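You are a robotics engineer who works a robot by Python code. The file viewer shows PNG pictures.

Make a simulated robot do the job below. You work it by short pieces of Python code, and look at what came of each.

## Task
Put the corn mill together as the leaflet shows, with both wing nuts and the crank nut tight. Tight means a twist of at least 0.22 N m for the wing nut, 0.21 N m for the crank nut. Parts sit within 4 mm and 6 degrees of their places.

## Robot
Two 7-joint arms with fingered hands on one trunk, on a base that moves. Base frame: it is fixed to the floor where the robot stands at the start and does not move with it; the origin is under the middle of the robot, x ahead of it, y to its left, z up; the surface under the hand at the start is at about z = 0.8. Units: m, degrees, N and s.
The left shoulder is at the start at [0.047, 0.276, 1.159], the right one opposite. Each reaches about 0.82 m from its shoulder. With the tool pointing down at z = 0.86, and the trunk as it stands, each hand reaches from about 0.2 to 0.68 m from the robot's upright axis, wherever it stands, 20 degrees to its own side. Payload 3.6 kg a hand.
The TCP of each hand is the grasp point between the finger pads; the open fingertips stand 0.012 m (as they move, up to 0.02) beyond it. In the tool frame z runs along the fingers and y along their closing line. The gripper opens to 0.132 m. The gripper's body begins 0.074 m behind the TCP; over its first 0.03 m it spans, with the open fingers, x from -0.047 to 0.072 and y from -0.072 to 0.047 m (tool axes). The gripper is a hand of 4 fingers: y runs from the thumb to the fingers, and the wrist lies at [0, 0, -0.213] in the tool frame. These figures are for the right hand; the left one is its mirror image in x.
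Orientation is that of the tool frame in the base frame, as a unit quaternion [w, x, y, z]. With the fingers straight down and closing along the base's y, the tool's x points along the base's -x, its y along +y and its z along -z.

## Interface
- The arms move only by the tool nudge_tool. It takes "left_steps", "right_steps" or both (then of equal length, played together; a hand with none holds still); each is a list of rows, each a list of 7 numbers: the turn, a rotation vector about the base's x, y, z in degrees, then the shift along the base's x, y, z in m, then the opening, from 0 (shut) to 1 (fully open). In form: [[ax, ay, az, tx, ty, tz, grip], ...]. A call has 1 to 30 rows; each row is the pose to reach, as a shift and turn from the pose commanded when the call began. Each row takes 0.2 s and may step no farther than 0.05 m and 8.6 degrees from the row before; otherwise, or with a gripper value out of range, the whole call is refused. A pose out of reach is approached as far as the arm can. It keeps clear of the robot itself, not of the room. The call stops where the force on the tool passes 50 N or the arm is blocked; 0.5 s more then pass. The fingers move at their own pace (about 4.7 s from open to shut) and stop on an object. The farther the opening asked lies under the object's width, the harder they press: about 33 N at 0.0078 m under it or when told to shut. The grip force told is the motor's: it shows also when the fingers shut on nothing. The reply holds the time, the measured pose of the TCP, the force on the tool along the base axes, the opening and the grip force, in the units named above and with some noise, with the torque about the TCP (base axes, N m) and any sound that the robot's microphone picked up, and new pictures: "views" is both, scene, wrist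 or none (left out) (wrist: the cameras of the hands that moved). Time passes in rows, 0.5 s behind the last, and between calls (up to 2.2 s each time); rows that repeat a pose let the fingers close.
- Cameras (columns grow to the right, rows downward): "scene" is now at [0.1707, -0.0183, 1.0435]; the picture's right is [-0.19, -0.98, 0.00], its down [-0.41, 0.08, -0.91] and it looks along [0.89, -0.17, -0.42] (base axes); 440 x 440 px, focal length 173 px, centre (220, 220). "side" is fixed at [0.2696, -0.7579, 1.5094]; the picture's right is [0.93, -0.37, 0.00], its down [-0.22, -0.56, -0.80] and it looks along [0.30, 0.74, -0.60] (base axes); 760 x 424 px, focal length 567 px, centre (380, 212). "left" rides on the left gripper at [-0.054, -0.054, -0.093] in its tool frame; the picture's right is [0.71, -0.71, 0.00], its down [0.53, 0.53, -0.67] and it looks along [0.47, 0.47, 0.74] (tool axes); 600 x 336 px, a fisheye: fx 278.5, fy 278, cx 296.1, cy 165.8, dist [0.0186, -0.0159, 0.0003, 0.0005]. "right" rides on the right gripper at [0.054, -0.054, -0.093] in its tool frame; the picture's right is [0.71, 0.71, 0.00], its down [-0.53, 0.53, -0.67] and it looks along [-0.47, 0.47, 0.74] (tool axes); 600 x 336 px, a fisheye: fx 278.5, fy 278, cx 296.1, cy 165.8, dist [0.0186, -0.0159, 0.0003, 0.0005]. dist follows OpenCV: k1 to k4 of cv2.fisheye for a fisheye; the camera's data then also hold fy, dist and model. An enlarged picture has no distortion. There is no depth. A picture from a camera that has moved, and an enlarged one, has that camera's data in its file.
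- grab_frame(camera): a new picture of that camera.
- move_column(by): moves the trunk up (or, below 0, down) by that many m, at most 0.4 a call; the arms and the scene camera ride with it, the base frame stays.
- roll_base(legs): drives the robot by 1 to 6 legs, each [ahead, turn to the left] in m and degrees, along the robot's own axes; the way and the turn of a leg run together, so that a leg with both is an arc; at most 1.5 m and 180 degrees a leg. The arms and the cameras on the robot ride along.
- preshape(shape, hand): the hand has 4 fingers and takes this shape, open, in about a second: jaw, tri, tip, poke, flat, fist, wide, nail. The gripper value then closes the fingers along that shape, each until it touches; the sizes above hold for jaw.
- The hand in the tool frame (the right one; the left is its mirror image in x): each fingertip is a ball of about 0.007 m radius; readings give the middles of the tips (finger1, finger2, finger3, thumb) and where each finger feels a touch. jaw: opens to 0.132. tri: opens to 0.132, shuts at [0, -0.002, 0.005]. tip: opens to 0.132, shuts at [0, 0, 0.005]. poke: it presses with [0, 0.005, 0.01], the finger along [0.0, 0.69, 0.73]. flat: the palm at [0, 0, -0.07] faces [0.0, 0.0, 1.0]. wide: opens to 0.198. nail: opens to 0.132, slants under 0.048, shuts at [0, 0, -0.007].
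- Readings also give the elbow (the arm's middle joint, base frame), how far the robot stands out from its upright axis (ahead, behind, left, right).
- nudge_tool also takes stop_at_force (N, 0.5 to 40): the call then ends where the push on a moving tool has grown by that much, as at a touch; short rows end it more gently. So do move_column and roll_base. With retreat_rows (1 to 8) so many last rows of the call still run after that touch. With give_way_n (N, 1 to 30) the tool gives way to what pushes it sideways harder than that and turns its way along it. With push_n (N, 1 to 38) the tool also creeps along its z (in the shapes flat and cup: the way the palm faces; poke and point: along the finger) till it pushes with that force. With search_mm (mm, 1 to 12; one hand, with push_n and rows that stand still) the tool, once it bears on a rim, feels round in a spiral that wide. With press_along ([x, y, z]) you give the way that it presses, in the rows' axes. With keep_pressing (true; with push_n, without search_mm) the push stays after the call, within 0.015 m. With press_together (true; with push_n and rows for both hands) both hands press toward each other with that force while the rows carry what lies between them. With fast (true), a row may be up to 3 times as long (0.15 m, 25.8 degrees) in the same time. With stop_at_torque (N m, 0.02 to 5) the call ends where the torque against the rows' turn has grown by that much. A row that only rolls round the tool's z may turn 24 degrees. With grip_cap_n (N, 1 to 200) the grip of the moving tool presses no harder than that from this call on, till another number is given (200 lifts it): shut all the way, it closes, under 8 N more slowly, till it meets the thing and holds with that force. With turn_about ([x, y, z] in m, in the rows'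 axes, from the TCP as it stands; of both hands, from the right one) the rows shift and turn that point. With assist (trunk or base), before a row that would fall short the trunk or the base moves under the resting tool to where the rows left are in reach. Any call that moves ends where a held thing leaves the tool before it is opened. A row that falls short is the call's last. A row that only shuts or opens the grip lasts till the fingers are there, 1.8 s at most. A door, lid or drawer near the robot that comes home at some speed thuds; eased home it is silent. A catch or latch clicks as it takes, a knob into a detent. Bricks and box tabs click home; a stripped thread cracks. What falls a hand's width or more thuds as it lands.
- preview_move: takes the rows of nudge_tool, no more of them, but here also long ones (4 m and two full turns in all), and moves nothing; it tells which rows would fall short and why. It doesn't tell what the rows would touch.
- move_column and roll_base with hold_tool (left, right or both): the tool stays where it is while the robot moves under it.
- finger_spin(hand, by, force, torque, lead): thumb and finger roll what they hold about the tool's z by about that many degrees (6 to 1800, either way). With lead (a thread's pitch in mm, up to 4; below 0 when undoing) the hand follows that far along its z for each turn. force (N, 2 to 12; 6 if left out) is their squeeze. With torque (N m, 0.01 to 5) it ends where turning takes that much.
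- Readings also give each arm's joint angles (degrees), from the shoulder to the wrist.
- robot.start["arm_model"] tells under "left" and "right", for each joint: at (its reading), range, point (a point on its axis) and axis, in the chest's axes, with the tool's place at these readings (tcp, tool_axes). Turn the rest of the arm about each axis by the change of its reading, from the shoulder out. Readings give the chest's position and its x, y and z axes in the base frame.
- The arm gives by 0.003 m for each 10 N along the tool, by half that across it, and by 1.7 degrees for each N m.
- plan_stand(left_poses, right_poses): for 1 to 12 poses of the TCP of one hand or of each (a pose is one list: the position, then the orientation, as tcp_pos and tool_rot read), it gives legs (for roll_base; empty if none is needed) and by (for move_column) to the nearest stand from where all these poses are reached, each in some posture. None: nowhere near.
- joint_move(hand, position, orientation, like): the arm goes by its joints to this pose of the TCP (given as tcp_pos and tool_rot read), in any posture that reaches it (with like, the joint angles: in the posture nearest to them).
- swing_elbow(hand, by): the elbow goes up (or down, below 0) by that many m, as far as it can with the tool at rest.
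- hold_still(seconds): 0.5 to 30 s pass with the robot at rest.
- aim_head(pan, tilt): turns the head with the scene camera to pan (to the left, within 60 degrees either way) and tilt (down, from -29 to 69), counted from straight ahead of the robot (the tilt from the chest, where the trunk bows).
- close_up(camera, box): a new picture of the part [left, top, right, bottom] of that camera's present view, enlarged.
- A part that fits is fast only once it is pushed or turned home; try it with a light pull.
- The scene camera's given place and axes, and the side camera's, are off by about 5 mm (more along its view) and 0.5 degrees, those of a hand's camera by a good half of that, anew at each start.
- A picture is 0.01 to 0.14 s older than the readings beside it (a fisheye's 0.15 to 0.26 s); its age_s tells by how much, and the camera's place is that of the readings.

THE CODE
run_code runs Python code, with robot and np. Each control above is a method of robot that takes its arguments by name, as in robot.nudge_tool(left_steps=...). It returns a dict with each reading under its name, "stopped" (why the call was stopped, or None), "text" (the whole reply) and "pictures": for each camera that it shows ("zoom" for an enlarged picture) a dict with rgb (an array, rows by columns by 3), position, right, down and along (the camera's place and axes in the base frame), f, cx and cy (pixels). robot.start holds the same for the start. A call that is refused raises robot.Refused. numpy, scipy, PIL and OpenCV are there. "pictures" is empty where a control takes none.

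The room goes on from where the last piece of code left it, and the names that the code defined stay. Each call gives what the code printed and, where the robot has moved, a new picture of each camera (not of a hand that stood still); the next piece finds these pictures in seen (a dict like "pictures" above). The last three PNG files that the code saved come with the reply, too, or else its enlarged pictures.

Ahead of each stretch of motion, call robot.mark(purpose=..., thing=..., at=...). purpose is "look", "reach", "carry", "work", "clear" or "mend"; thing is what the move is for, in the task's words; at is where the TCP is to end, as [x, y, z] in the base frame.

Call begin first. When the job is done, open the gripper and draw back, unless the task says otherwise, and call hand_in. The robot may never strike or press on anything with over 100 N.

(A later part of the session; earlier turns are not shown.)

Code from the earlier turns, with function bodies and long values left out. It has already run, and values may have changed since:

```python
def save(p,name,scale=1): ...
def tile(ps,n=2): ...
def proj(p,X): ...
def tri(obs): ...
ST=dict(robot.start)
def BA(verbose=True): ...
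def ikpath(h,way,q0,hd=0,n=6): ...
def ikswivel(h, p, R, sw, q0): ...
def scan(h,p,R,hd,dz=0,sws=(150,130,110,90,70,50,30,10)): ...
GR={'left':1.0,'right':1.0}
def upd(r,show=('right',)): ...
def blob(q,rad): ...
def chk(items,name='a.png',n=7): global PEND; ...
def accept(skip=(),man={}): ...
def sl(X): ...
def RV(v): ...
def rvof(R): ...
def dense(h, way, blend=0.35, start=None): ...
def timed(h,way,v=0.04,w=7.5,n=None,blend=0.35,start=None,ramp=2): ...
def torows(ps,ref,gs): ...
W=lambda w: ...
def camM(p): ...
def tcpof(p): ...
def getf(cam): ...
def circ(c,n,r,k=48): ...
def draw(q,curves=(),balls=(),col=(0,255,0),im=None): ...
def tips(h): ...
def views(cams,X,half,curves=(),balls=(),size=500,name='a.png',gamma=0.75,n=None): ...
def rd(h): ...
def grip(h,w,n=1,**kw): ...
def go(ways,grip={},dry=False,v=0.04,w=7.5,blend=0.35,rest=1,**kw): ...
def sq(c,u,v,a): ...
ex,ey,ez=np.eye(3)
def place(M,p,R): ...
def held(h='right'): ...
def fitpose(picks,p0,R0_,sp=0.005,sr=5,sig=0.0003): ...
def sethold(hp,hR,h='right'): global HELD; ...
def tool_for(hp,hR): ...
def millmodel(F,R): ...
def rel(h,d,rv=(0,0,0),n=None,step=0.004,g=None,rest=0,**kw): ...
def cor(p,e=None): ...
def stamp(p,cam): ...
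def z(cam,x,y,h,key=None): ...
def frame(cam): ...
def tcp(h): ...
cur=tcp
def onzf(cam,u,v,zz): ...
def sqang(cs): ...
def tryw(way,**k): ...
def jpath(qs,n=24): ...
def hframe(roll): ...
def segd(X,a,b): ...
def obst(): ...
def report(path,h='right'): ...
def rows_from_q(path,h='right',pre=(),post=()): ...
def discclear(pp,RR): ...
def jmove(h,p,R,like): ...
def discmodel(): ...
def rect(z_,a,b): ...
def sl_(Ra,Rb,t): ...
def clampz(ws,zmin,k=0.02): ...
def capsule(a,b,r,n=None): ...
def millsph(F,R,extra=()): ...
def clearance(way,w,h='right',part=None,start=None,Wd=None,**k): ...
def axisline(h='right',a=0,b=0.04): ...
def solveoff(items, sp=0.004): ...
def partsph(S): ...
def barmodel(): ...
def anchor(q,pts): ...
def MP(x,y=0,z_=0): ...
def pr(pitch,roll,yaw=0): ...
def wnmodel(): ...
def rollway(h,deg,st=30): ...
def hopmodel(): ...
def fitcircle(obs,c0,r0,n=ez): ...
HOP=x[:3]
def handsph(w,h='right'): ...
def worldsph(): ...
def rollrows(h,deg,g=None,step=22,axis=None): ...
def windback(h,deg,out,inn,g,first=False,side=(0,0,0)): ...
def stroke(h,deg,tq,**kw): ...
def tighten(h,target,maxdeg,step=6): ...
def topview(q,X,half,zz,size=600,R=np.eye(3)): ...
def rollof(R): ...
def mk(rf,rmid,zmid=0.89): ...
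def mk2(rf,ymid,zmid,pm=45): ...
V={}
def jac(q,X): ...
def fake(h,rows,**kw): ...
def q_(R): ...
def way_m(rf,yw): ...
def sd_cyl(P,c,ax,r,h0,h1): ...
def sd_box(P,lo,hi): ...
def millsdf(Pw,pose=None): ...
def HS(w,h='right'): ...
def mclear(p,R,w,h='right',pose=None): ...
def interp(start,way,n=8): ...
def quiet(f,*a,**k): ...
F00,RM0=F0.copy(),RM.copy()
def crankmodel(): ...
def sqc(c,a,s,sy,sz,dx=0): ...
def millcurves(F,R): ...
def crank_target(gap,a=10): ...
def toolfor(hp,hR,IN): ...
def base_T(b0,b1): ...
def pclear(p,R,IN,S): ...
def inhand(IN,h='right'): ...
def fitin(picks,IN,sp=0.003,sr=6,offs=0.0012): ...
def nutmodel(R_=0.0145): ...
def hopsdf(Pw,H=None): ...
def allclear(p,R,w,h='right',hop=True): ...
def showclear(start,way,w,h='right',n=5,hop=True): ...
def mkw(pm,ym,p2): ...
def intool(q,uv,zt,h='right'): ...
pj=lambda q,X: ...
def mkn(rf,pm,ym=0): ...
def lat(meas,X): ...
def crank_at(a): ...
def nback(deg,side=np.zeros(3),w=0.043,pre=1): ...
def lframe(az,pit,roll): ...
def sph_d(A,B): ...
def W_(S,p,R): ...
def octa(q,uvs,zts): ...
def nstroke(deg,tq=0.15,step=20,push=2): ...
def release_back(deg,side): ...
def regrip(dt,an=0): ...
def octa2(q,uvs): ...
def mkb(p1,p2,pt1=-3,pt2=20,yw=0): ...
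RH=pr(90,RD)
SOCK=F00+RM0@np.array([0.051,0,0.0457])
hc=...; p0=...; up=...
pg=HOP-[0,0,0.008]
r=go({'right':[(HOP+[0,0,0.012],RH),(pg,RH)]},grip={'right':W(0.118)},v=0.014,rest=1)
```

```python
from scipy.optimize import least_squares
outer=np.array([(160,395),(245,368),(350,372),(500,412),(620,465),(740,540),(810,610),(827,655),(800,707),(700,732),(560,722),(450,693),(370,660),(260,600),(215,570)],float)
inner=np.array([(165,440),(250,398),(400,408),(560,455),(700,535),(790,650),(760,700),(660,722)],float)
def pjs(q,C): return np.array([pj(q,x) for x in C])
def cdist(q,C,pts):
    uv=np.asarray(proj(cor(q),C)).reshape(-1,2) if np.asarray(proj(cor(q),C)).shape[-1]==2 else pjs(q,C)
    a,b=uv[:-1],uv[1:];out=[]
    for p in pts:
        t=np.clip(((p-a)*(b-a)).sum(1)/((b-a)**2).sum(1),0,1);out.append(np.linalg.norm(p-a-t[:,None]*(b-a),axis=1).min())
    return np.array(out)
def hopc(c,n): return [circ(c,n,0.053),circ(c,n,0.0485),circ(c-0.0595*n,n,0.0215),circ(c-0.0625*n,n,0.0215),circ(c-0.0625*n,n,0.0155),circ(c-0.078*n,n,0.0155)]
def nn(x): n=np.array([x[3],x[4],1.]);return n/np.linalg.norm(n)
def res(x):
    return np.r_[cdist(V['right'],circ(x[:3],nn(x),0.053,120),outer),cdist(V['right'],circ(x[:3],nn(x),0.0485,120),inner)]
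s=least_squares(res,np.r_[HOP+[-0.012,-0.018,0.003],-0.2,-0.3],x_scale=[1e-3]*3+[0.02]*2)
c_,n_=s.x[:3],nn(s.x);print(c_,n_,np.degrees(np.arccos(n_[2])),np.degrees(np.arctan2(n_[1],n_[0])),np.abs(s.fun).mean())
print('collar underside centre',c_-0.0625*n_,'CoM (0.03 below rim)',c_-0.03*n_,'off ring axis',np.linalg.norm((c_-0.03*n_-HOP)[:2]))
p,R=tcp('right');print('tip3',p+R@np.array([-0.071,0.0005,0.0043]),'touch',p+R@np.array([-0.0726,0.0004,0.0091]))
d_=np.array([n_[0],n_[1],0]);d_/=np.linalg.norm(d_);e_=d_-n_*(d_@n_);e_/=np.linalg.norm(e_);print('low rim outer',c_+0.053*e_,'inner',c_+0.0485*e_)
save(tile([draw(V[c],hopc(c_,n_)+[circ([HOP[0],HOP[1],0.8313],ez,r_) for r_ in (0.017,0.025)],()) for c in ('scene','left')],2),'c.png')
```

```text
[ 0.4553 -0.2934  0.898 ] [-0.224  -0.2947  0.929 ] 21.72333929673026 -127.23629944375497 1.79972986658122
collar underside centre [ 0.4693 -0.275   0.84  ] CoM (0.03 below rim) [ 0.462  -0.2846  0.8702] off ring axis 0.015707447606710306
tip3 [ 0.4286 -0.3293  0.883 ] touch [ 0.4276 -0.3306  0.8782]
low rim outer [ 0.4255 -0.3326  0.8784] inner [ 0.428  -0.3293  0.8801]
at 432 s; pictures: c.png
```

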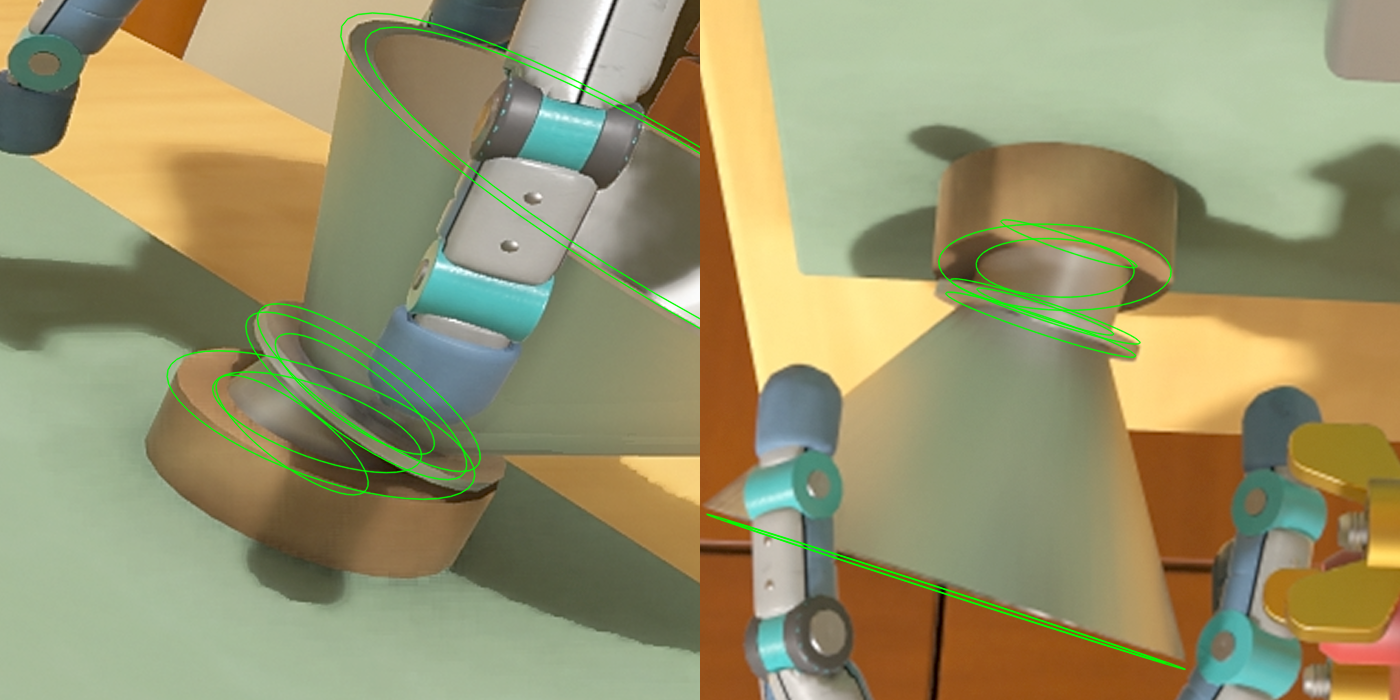

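```python
p,R=tcp('right')
robot.mark(purpose='mend',thing='hopper',at=[float(x) for x in HOP+[0,0,0.019]])
rows=[]
for k in range(1,11):
    a=np.radians(43.6+21.7*k/10); dr=0.0494-0.0682*np.cos(a); dz=0.0682*np.sin(a)-0.047+0.003*k/10
    rows.append(np.r_[0,0,0,-d_*dr+ez*dz,GR['right'] if k<5 else 1.0])
end=HOP+[0,0,0.019]-p
l=rows[-1][3:6]
for f_,dz in ((0.1,0.004),(0.4,0.0065),(0.75,0.007),(1,0.007),(1,0.007),(1,0.007)):
    v_=l*(1-f_)+end*f_; v_[2]=l[2]+dz; rows.append(np.r_[0,0,0,v_,1.0])
r=robot.nudge_tool(right_steps=[[float(x) for x in a] for a in rows]); GR['right']=1.0; upd(r,('right',)); print(ST['right_fingertips'])
_=views(['right','left'],HOP-[0,0,0.025],0.085,curves=hopc(HOP,ez),size=700,name='b.png')
```

```text
t 436.0 stopped: None | left_mean force: [0.09, -0.15, -0.42] / right_mean force: [0.43, -0.47, 0.04] / right joints allow a turn about the tool's z of: [70.0, -270.0] / stops so far: 1
  right [ 0.4692 -0.2714  0.9102] z [ 0.003 -0.002 -1.   ] x [0.59  0.808 0.   ] F [0.1, 0.8, 0.2] T [-0.01, 0.01, -0.02] w 0.1317 g 0.1 q [50.3, 89.7, -52.9, 123.0, 90.3, -81.2, 101.0]
[[0.0725, 0.0001, 0.005], [0.0006, 0.0733, 0.0049], [-0.0732, 0.0002, 0.0049], [-0.0001, -0.0732, 0.0049]]
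at 436 s; pictures: scene, right, side, b.png
```

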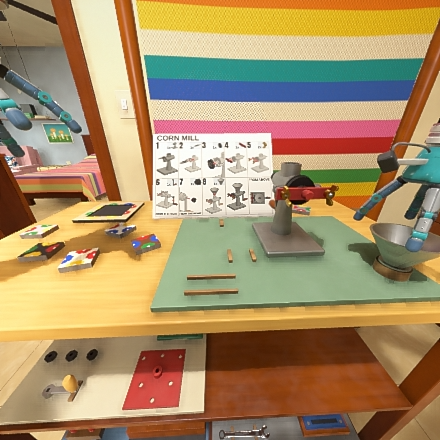

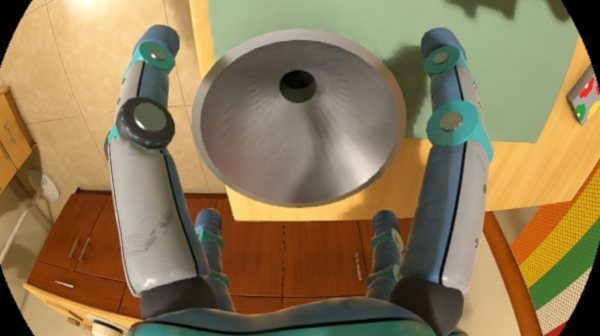

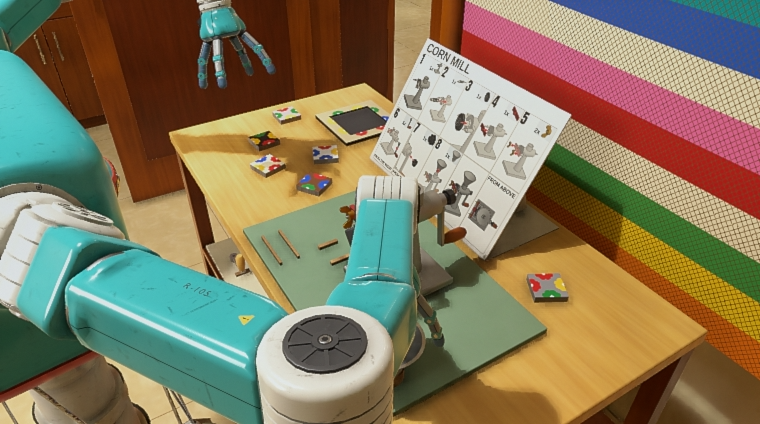

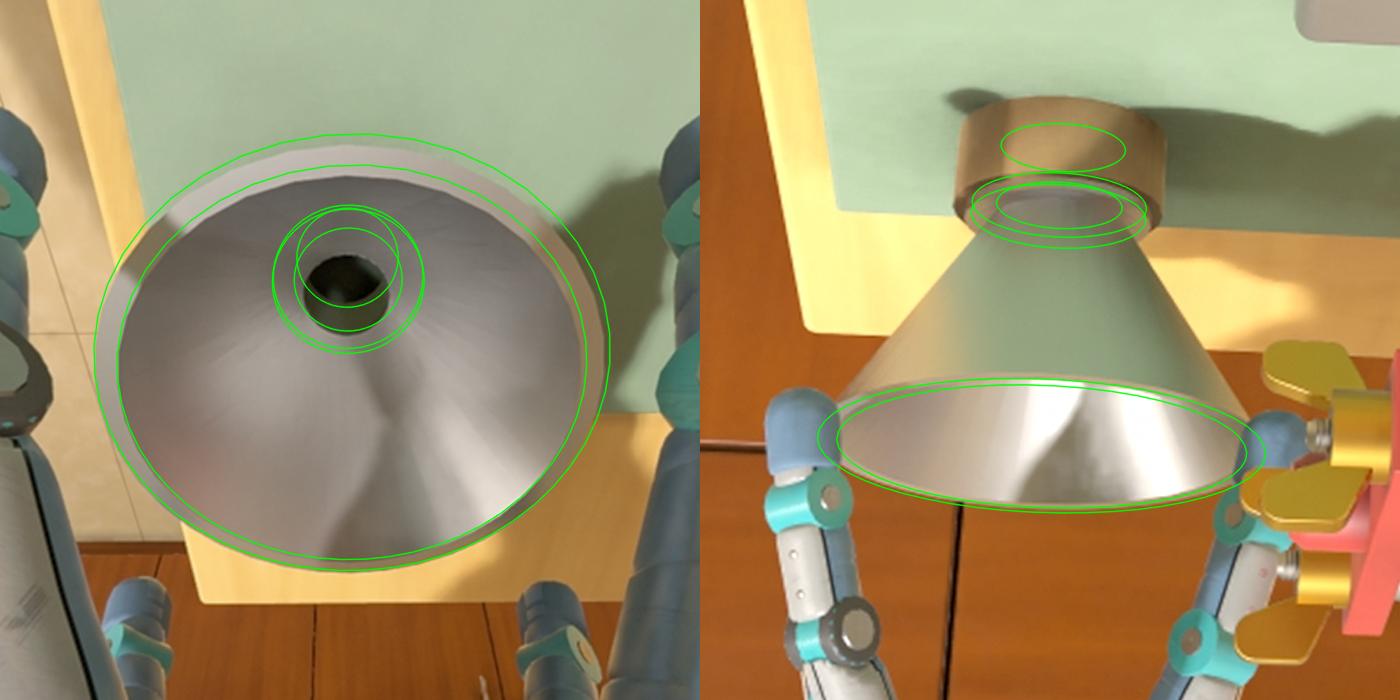

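```python
outer=np.array([(350,143),(98,350),(604,352),(350,572),(160,222),(540,222)],float)
inner=np.array([(350,176),(120,365),(582,365),(350,561)],float)
s=least_squares(lambda x:np.r_[cdist(V['right'],circ(x,ez,0.053,120),outer),cdist(V['right'],circ(x,ez,0.0485,120),inner)],HOP+[0,-0.001,-0.001],x_scale=1e-3)
H2=s.x;print(H2,(H2-HOP)*1000,np.abs(s.fun).mean())
p,R=tcp('right');pg=H2-[0,0,0.008];print((pg-p)*1000)
robot.mark(purpose='reach',thing='hopper',at=[float(x) for x in pg])
r=rel('right',pg-p,step=0.0035,rest=2,stop_at_force=3)
_=views(['right','left'],HOP-[0,0,0.025],0.085,curves=hopc(H2,ez)[:2],size=700,name='b.png')
```

```text
[ 0.4703 -0.2733  0.8924] [ 0.0128 -2.1368 -1.3779] 1.2108044754218674
[  1.1142  -1.9159 -25.7845]
t 438.2 stopped: None | left_mean force: [0.0, 0.09, 0.02] / right_mean force: [-0.42, 0.07, 0.52] / right joints allow a turn about the tool's z of: [70.0, -270.0] / stops so far: 1
  right [ 0.471  -0.2724  0.8844] z [ 0.003 -0.002 -1.   ] x [0.589 0.808 0.   ] F [0.2, -0.7, -0.2] T [0.0, 0.01, 0.0] w 0.1317 g 0.0 q [47.8, 88.1, -54.4, 122.0, 86.8, -78.7, 100.9]
at 438 s; pictures: scene, right, side, b.png
```

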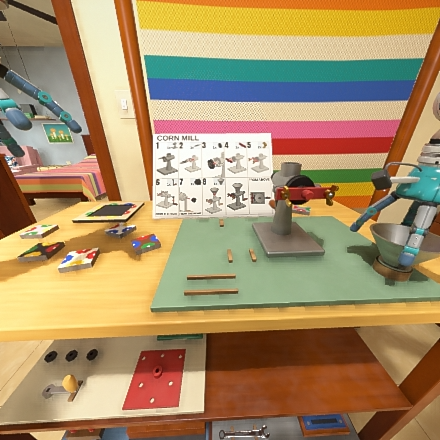

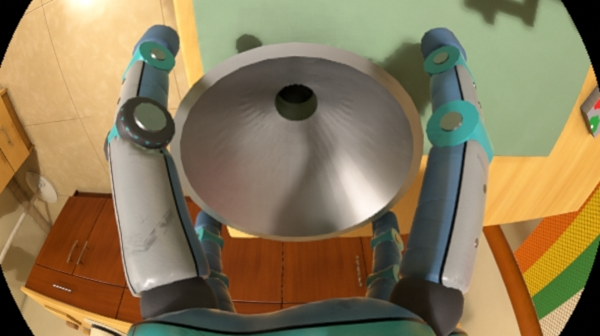

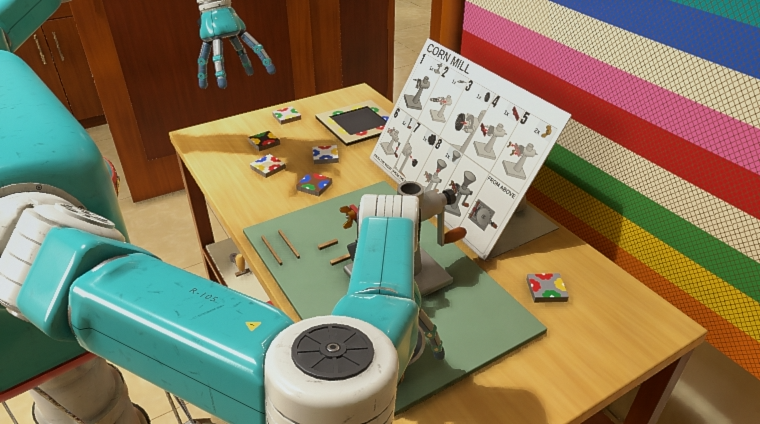

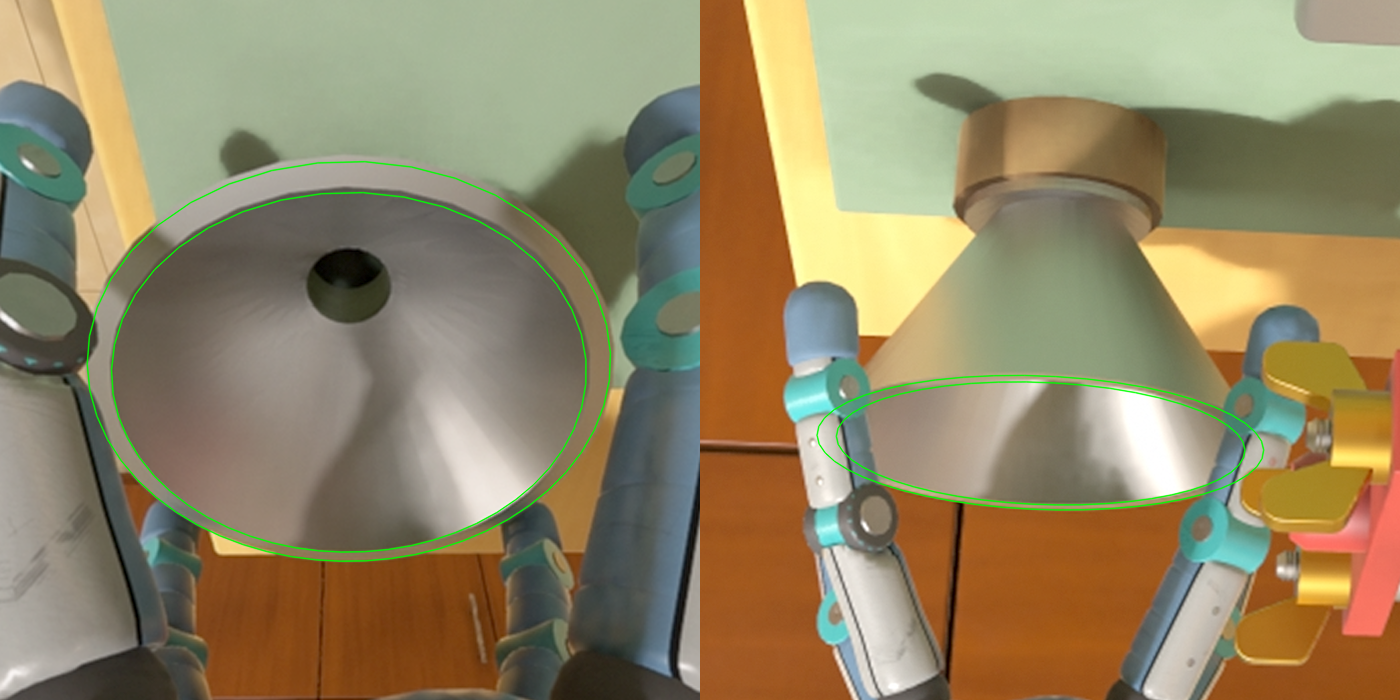

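```python
r=grip('right',0.08,2,grip_cap_n=12)
_=views(['right','left'],HOP-[0,0,0.025],0.085,curves=hopc(H2,ez)[:2],size=700,name='b.png')
```

```text
t 440.0 stopped: None | left_mean force: [-0.1, 0.0, 0.12] / right_mean force: [-0.2, -0.22, -0.05] / right_touch: [[0.0488, -0.0002, -0.0051], [-0.0001, 0.0448, 0.0002], [-0.048, -0.0001, -0.0032], [-0.0002, -0.0523, -0.0081]] / right joints allow a turn about the tool's z of: [70.0, -270.0] / stops so far: 1
  right [ 0.4717 -0.2726  0.8834] z [-0.    -0.002 -1.   ] x [ 0.591  0.807 -0.002] F [-1.1, 1.2, 0.6] T [0.05, 0.06, -0.01] w 0.0857 g 12.2 q [47.7, 88.0, -54.5, 122.0, 86.9, -78.7, 100.8]
  tips [[0.0477, -0.0001, 0.0053], [-0.0005, 0.0475, 0.0048], [-0.0467, -0.0004, 0.0052], [0.0002, -0.0551, 0.0055]]
at 440 s; pictures: scene, right, side, b.png
```

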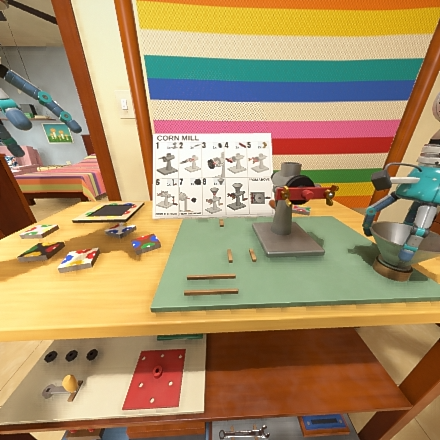

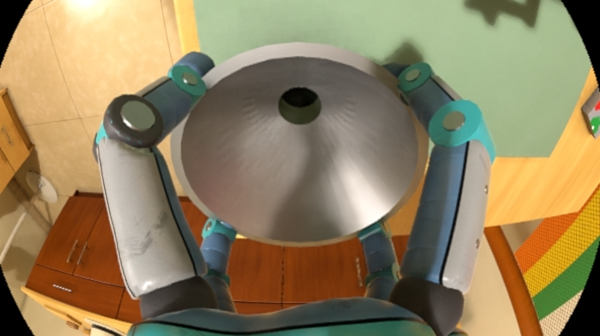

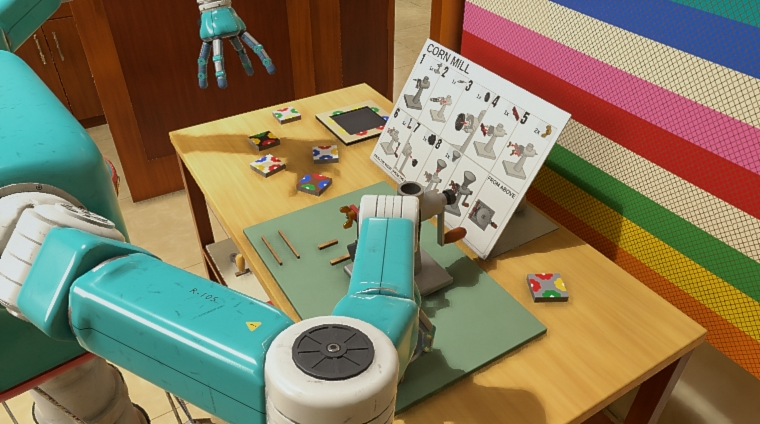

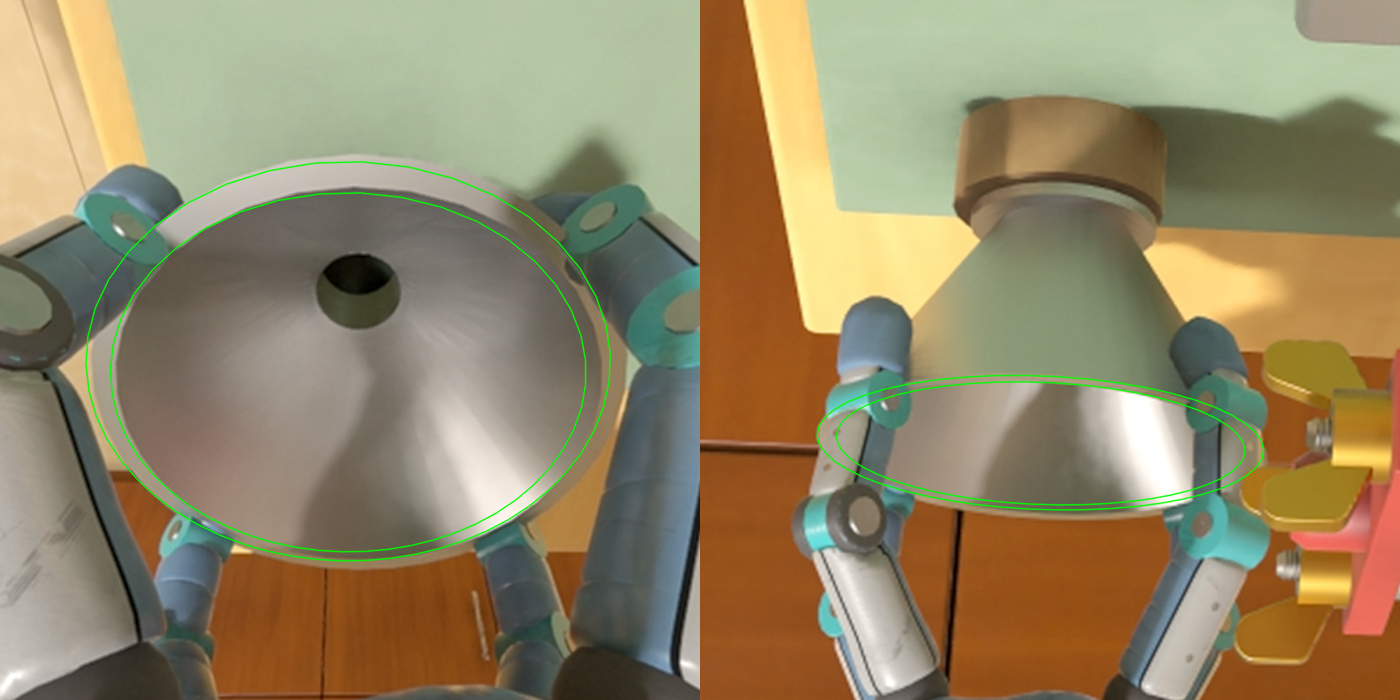

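```python
p,R=tcp('right')
over=np.array([SOCK[0]-0.001,SOCK[1]+0.001,1.081])
way=[(p+[0,0,0.04],R),(np.array([0.487,-0.255,1.02]),RH),(np.array([0.53,-0.185,1.098]),RH),(over+[-0.008,-0.014,0.016],RH),(over,RH)]
ok=go({'right':way},dry=True)
fine=timed('right',way,0.001,7.5,None,0.35)
P=np.array([p]+[a for a,b in fine]);sl=np.r_[0,np.cumsum(np.linalg.norm(np.diff(P,axis=0),axis=1))];L=sl[-1]
ss=[];s_=0
while s_<L-1e-4:
    st=min(0.005 if s_<0.019 else 0.005+0.5*(s_-0.015),0.026,0.005+0.35*(L-s_)); s_=min(L,s_+st); ss.append(s_)
ps=[fine[min(len(fine)-1,max(0,np.searchsorted(sl,s_)-1))] for s_ in ss];ps[-1]=fine[-1];ps+=[ps[-1]]*2
th=np.linspace(0,2*np.pi,24)
HP=np.vstack([np.c_[r_*np.cos(th),r_*np.sin(th),np.full(24,z_)] for r_,z_ in ((0.053,-0.01),(0.035,0.02),(0.022,0.052),(0.016,0.07))])
print(len(ps),[int(1000*millsdf(a+HP@b.T).min()) for a,b in ps],[int(1000*allclear(a,b,0.09,hop=False)[0]) for a,b in ps])
if ok and len(ps)<=30:
    robot.mark(purpose='carry',thing='hopper',at=[float(SOCK[0]),float(SOCK[1]),1.051])
    r=robot.nudge_tool(right_steps=torows(ps,cur('right'),[GR['right']]*len(ps)));upd(r,('right',));print(ST['right_fingertips'])
    sk=[circ(SOCK,ez,r_) for r_ in (0.016,0.0212)]
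    _=views(['scene','left','side'],SOCK+[0,0,0.012],0.04,curves=sk,size=560,name='b.png')
    _=views(['scene','left','side'],SOCK+[0,0,0.04],0.09,size=560,name='c.png')
```

```text
12 rows: every row is in reach
23 [74, 72, 69, 67, 64, 60, 55, 52, 59, 64, 60, 52, 50, 53, 56, 44, 29, 26, 21, 14, 12, 12, 12] [37, 39, 41, 44, 48, 49, 49, 48, 54, 60, 68, 78, 88, 87, 87, 85, 85, 84, 80, 76, 74, 74, 74]
t 445.1 stopped: None | left_mean force: [0.42, 0.26, -0.1] / right_mean force: [0.19, 0.02, -1.55] / right_touch: [[0.0488, -0.0002, -0.0055], [0.0007, 0.045, 0.0003], [-0.0472, -0.0003, -0.0029], [-0.0004, -0.0513, -0.0078]] / right joints allow a turn about the tool's z of: [70.0, -270.0] / stops so far: 1
  right [ 0.5878 -0.0867  1.0824] z [ 0.003 -0.002 -1.   ] x [ 0.581  0.814 -0.   ] F [-0.1, -0.1, -1.0] T [-0.01, 0.0, 0.0] w 0.0855 g 12.0 q [95.1, 55.1, -68.5, 77.5, 100.6, -102.0, 98.3]
[[0.0477, -0.0001, 0.0053], [-0.0005, 0.0475, 0.0048], [-0.0467, -0.0004, 0.0052], [0.0002, -0.0551, 0.0055]]
at 445 s; pictures: scene, right, side, b.png, c.png
```

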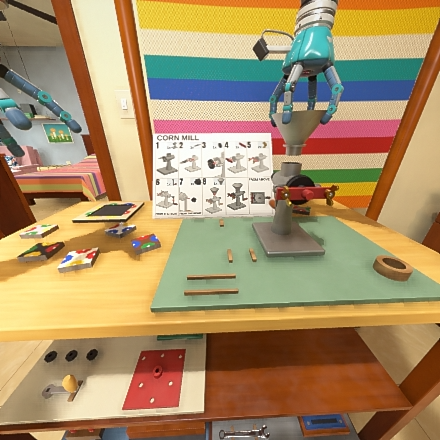

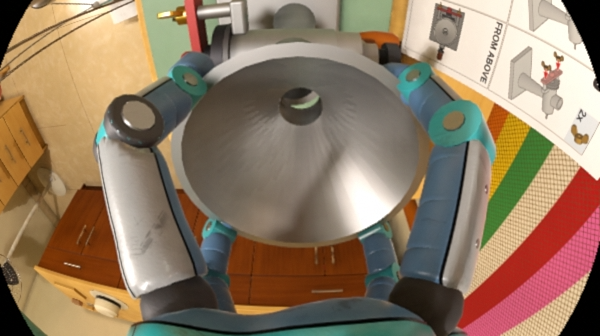

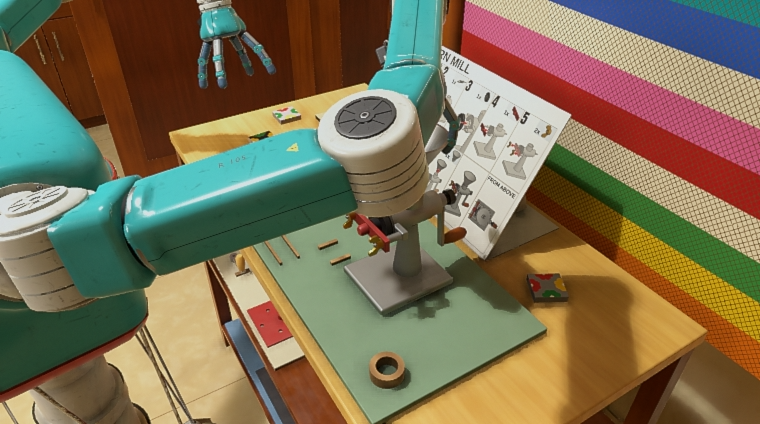

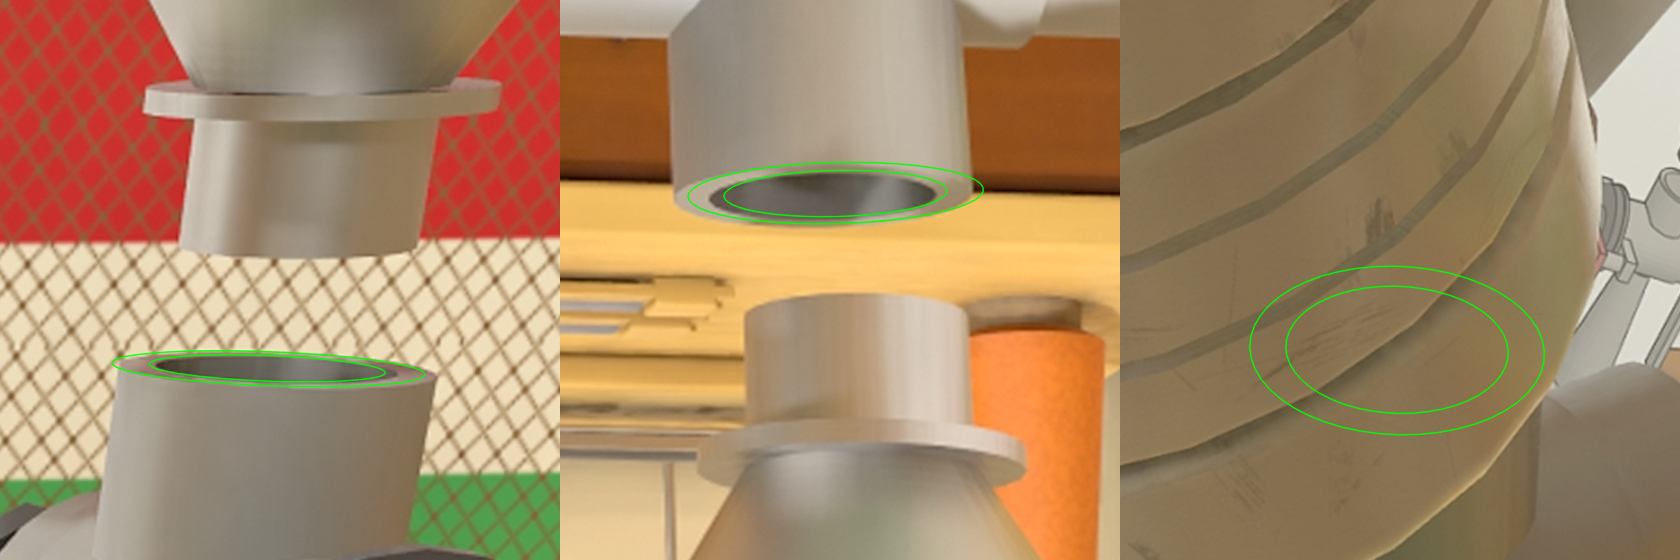

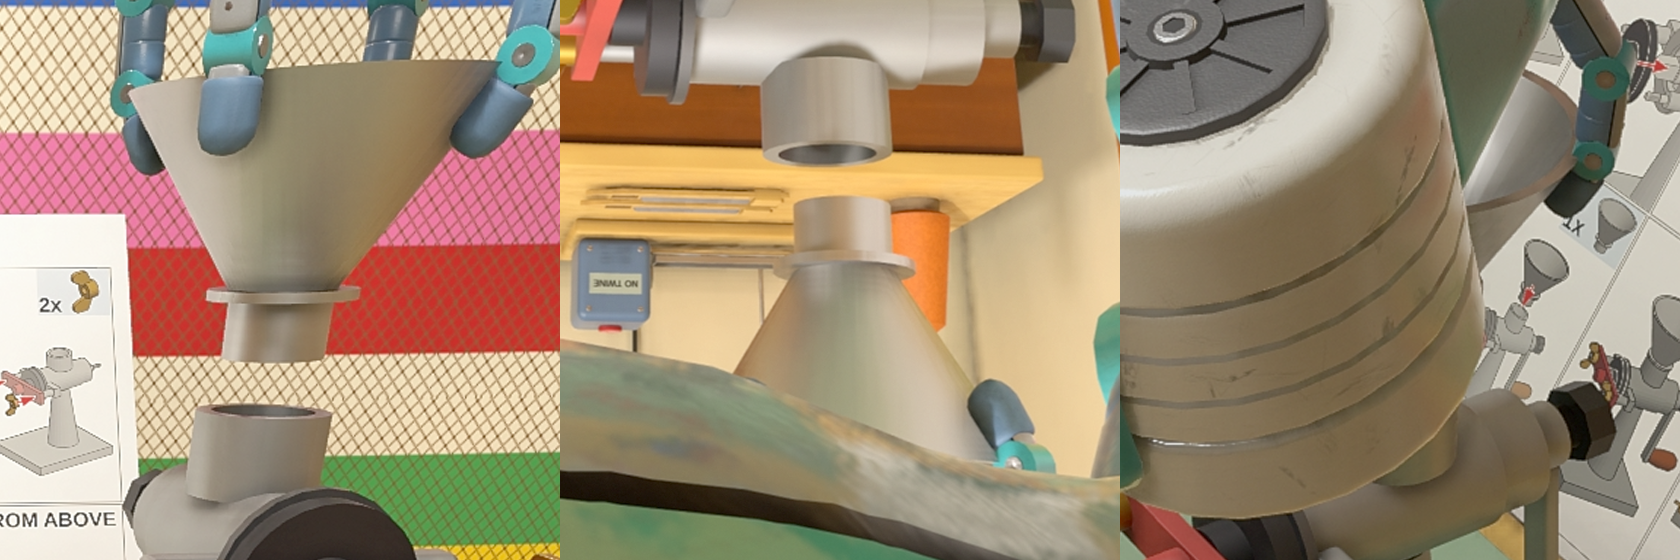

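```python
T=lambda a,b:tri([(cor(V['scene']),*a),(cor(V['left']),*b)])
so,e1=T((277.5,371),(263.5,194));sp,e2=T((298,249),(296,313));co,e3=T((321,108),(302.5,453))
print(so,e1,sp,e2,co,e3);print('offset',(sp-so)*1000,'axis',(co-sp)*1000,np.degrees((co-sp)[:2]/(co-sp)[2]))
p,R=tcp('right');print('spigot in tool',R.T@(sp-p),'rel',sp-p)
_=views(['right'],p+[0,0,-0.005],0.085,curves=hopc(p+[0,0,0.0105],-R[:,2])[:2],size=1000,name='b.png')
```

```text
[ 0.5846 -0.0901  1.0114] [0.1, 0.1] [ 0.595  -0.0929  1.0477] [0.0, 0.0] [ 0.5944 -0.0927  1.0878] [0.7, 0.7]
offset [10.3656 -2.8042 36.264 ] axis [-0.5903  0.2032 40.0984] [-0.8435  0.2903]
spigot in tool [-0.0008  0.0093  0.0347] rel [ 0.0072 -0.0062 -0.0347]
at 445 s; pictures: b.png
```

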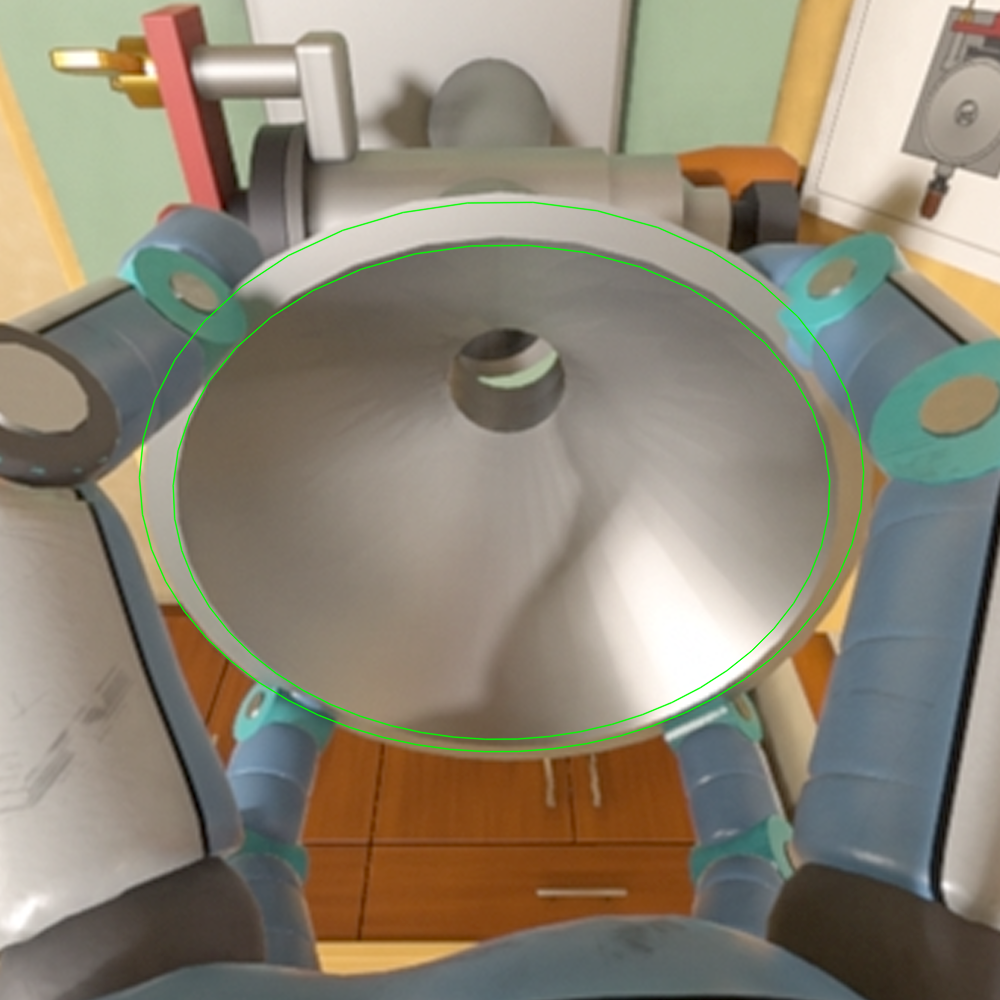

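```python
_=views(['scene','left'],SOCK+[0,0,0.012],0.04,size=560,name=None)
so,e1=T((277.5,371),(263.5,194));sp,e2=T((298,249),(296,313));co,e3=T((321,108),(302.5,453))
print(so,e1,sp,e2,co,e3);print('offset',(sp-so)*1000,'axis',(co-sp)*1000,np.degrees((co-sp)[:2]/(co-sp)[2]))
p,R=tcp('right');print('spigot in tool',R.T@(sp-p),'rel',sp-p)
ax=(co-sp)/np.linalg.norm(co-sp)
_=views(['scene','left'],SOCK+[0,0,0.012],0.04,curves=[circ(so,ez,0.0212),circ(so,ez,0.016),circ(sp,ax,0.0152),circ(co,ax,0.022)],size=840,name='b.png')
```

```text
[ 0.5862 -0.0883  0.9984] [0.0, 0.0] [ 0.5908 -0.0896  1.0146] [0.0, 0.0] [ 0.5906 -0.0895  1.0334] [0.2, 0.2]
offset [ 4.5788 -1.2584 16.1781] axis [-0.2385  0.0469 18.8068] [-0.7265  0.1429]
spigot in tool [-0.0006  0.0039  0.0678] rel [ 0.003  -0.0029 -0.0678]
at 445 s; pictures: b.png
```

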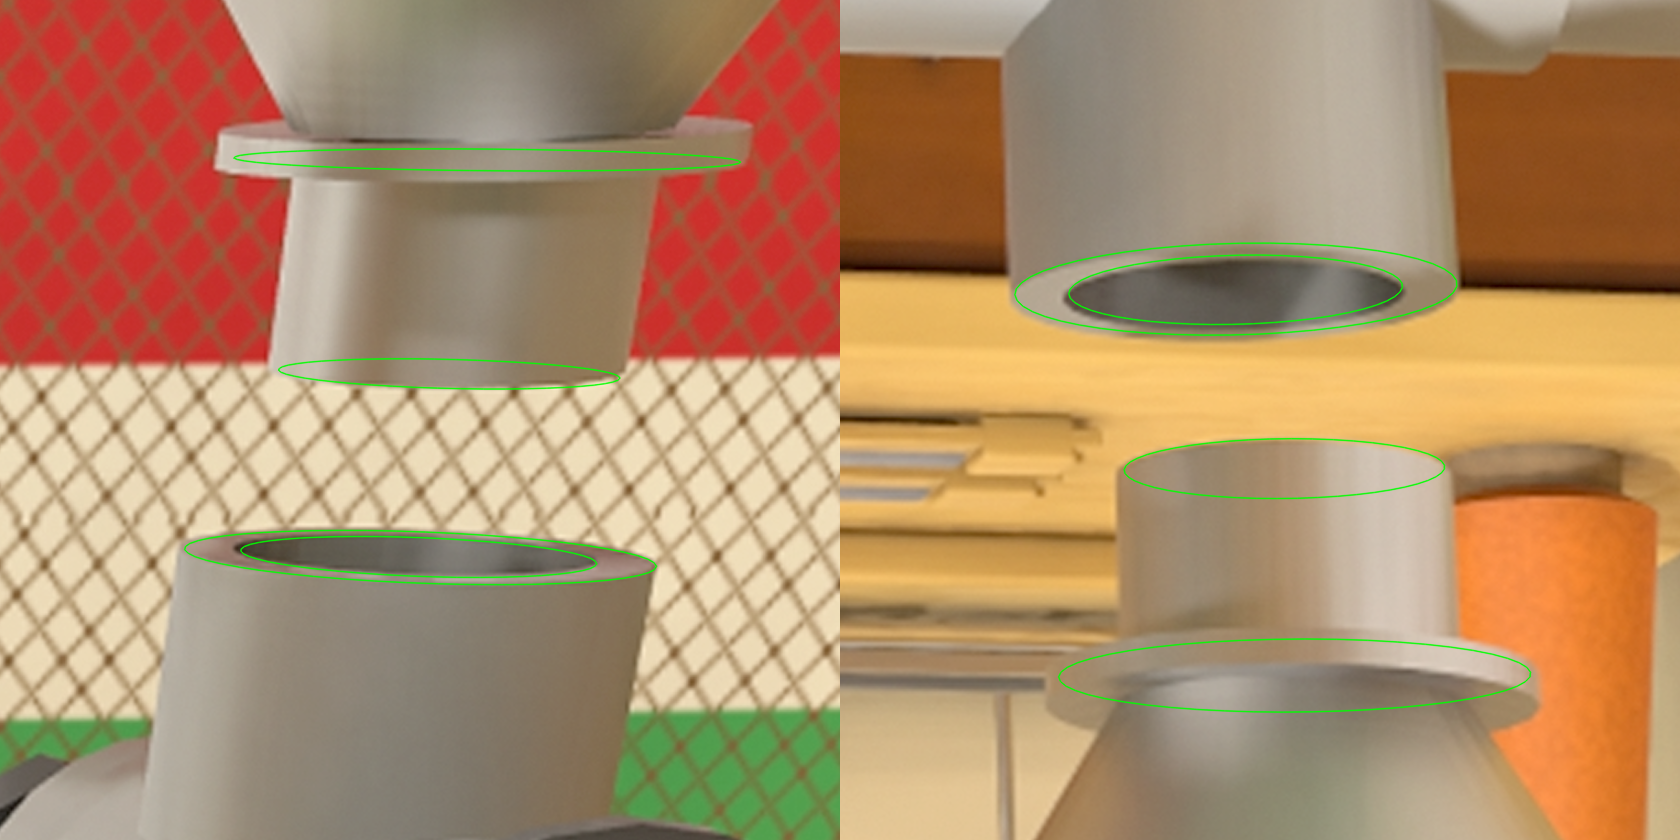

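```python
p,R=tcp('right')
r=rel('right',so-sp+[0,0,0.003],rv=(1.5,1.8,0),n=4,rest=2,turn_about=[float(x) for x in sp-p])
_=views(['scene','left'],so+[0,0,0.008],0.03,curves=[circ(so+[0,0,0.003],ez,0.016),circ(so+[0,0,0.021],ez,0.023)],size=840,name='b.png')
```

```text
t 446.8 stopped: None | left_mean force: [-0.17, -0.28, -0.07] / right_mean force: [-0.21, 0.04, -1.58] / right_touch: [[0.0491, 0.0002, -0.005], [-0.0001, 0.0437, 0.0014], [-0.0471, -0.0005, -0.003], [0.0002, -0.052, -0.0087]] / right joints allow a turn about the tool's z of: [70.0, -270.0] / stops so far: 1
  right [ 0.5858 -0.0874  1.0681] z [-0.032  0.023 -0.999] x [ 0.581  0.814 -0.   ] F [-0.7, 0.1, -1.8] T [0.0, -0.03, -0.01] w 0.0855 g 12.3 q [93.1, 55.4, -67.9, 77.7, 101.7, -100.8, 98.0]
at 447 s; pictures: scene, right, side, b.png
```

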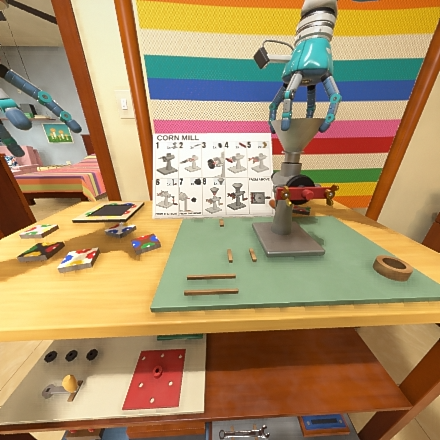

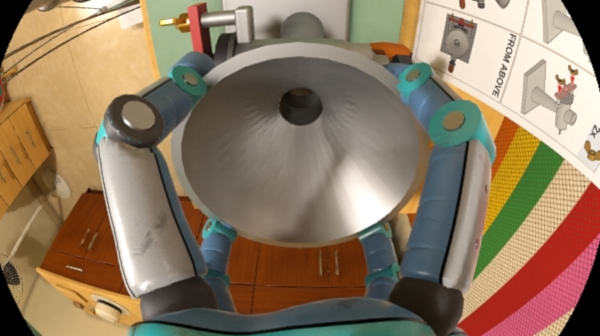

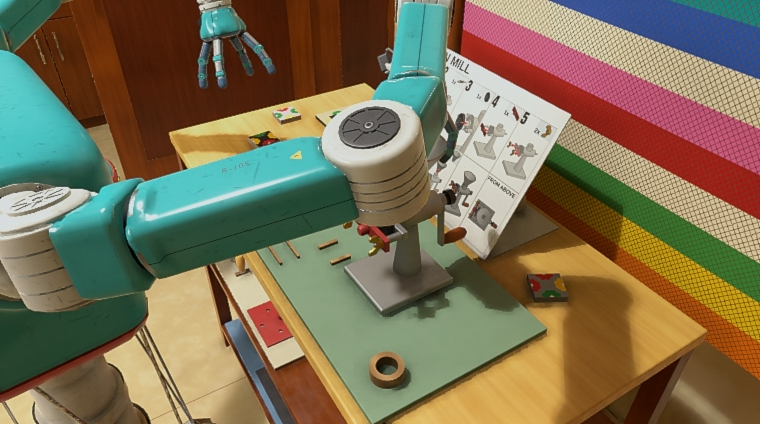

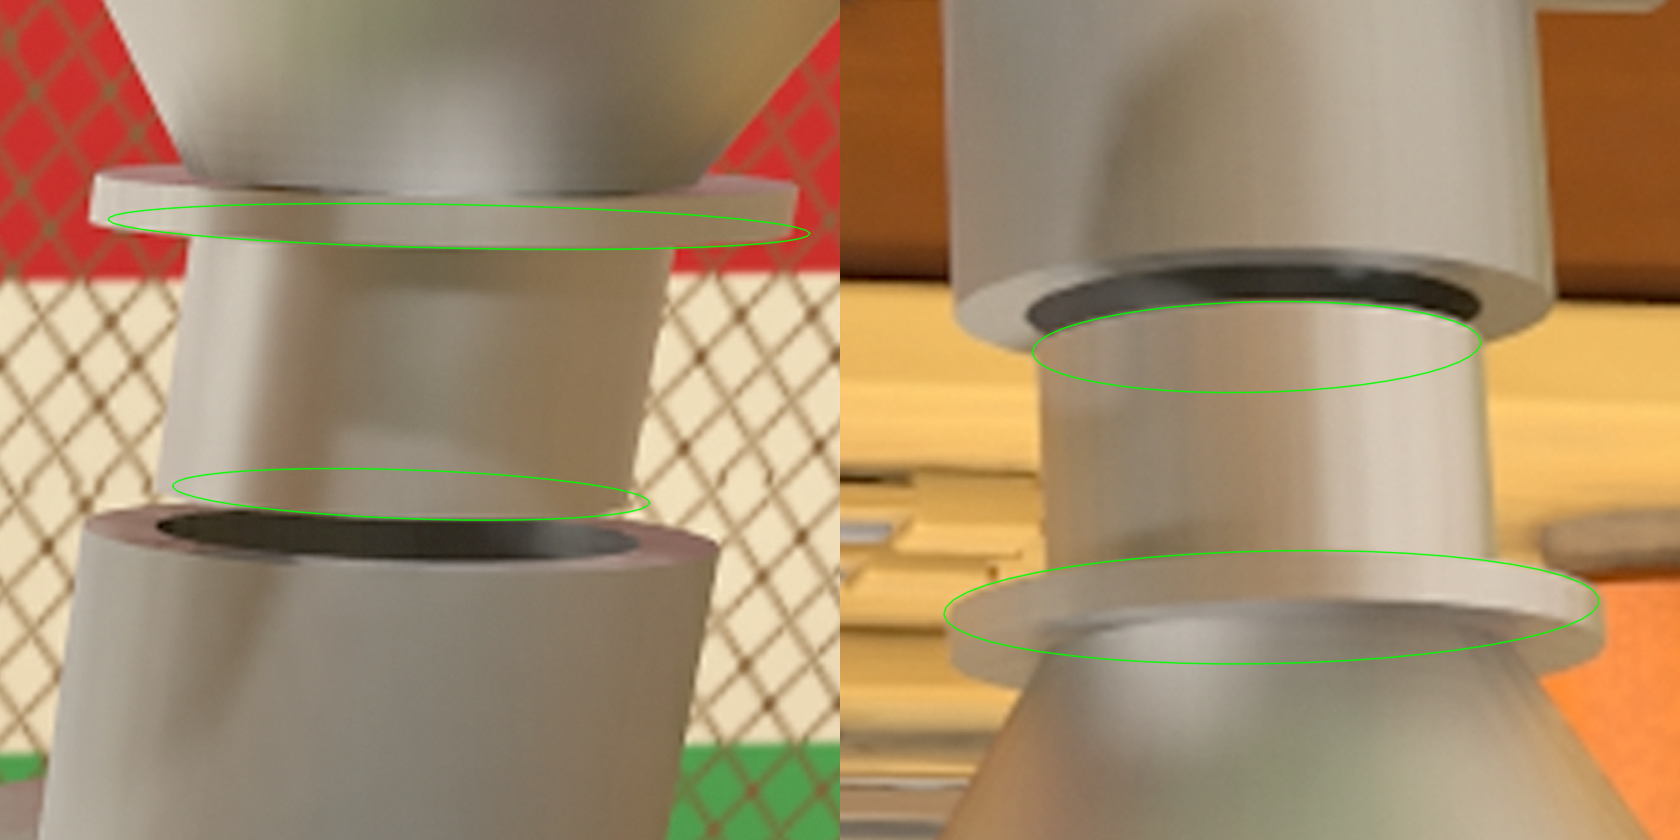

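```python
so,e1=T((401,536),(414,309));sp,e2=T((393,496),(420,346));dd=so-sp;print(dd*1000,e1,e2)
g_=GR['right']
rows=[[0,0,0,dd[0]*0.8,dd[1]*0.8,-0.0006,g_],[0,0,0,dd[0],dd[1],-0.0016,g_]]+[[0,0,0,dd[0],dd[1],-z_,g_] for z_ in (0.003,0.0045,0.0065,0.009,0.012,0.015,0.0175,0.0195,0.021,0.022,0.023,0.024)]
z0=tcp('right')[0][2]
r=robot.nudge_tool(right_steps=[[float(x) for x in a] for a in rows],stop_at_force=4);upd(r,('right',));print('down',(z0-tcp('right')[0][2])*1000)
_=views(['scene','left'],so+[0,0,0.008],0.035,size=800,name='b.png')
```

```text
[ 0.1368 -1.0365 -2.7777] [0.1, 0.1] [0.1, 0.1]
t 450.4 stopped: stopped in row 14 (right hand): the force on the tool changed by as much as was asked; the commanded pose now lies on the row's line, as far along as the tool got | right_touch: [[0.049, 0.0, -0.0049], [-0.0002, 0.0517, -0.0132], [-0.0454, 0.0004, -0.0025], [-0.0007, -0.0519, -0.008]] / right joints allow a turn about the tool's z of: [70.0, -270.0] / stops so far: 1 / stopped in row 14 (right hand): the force on the tool changed by as much as was asked; the commanded pose now lies on the row's line, as far along as the tool got
  right [ 0.5846 -0.0886  1.0474] z [-0.032  0.025 -0.999] x [0.581 0.814 0.002] F [-0.7, 0.2, -0.2] T [-0.02, 0.05, 0.0] w 0.0854 g 12.2 q [90.6, 56.0, -68.0, 80.2, 100.6, -98.6, 98.8]
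down 20.753591792209924
at 450 s; pictures: scene, right, side, b.png
```

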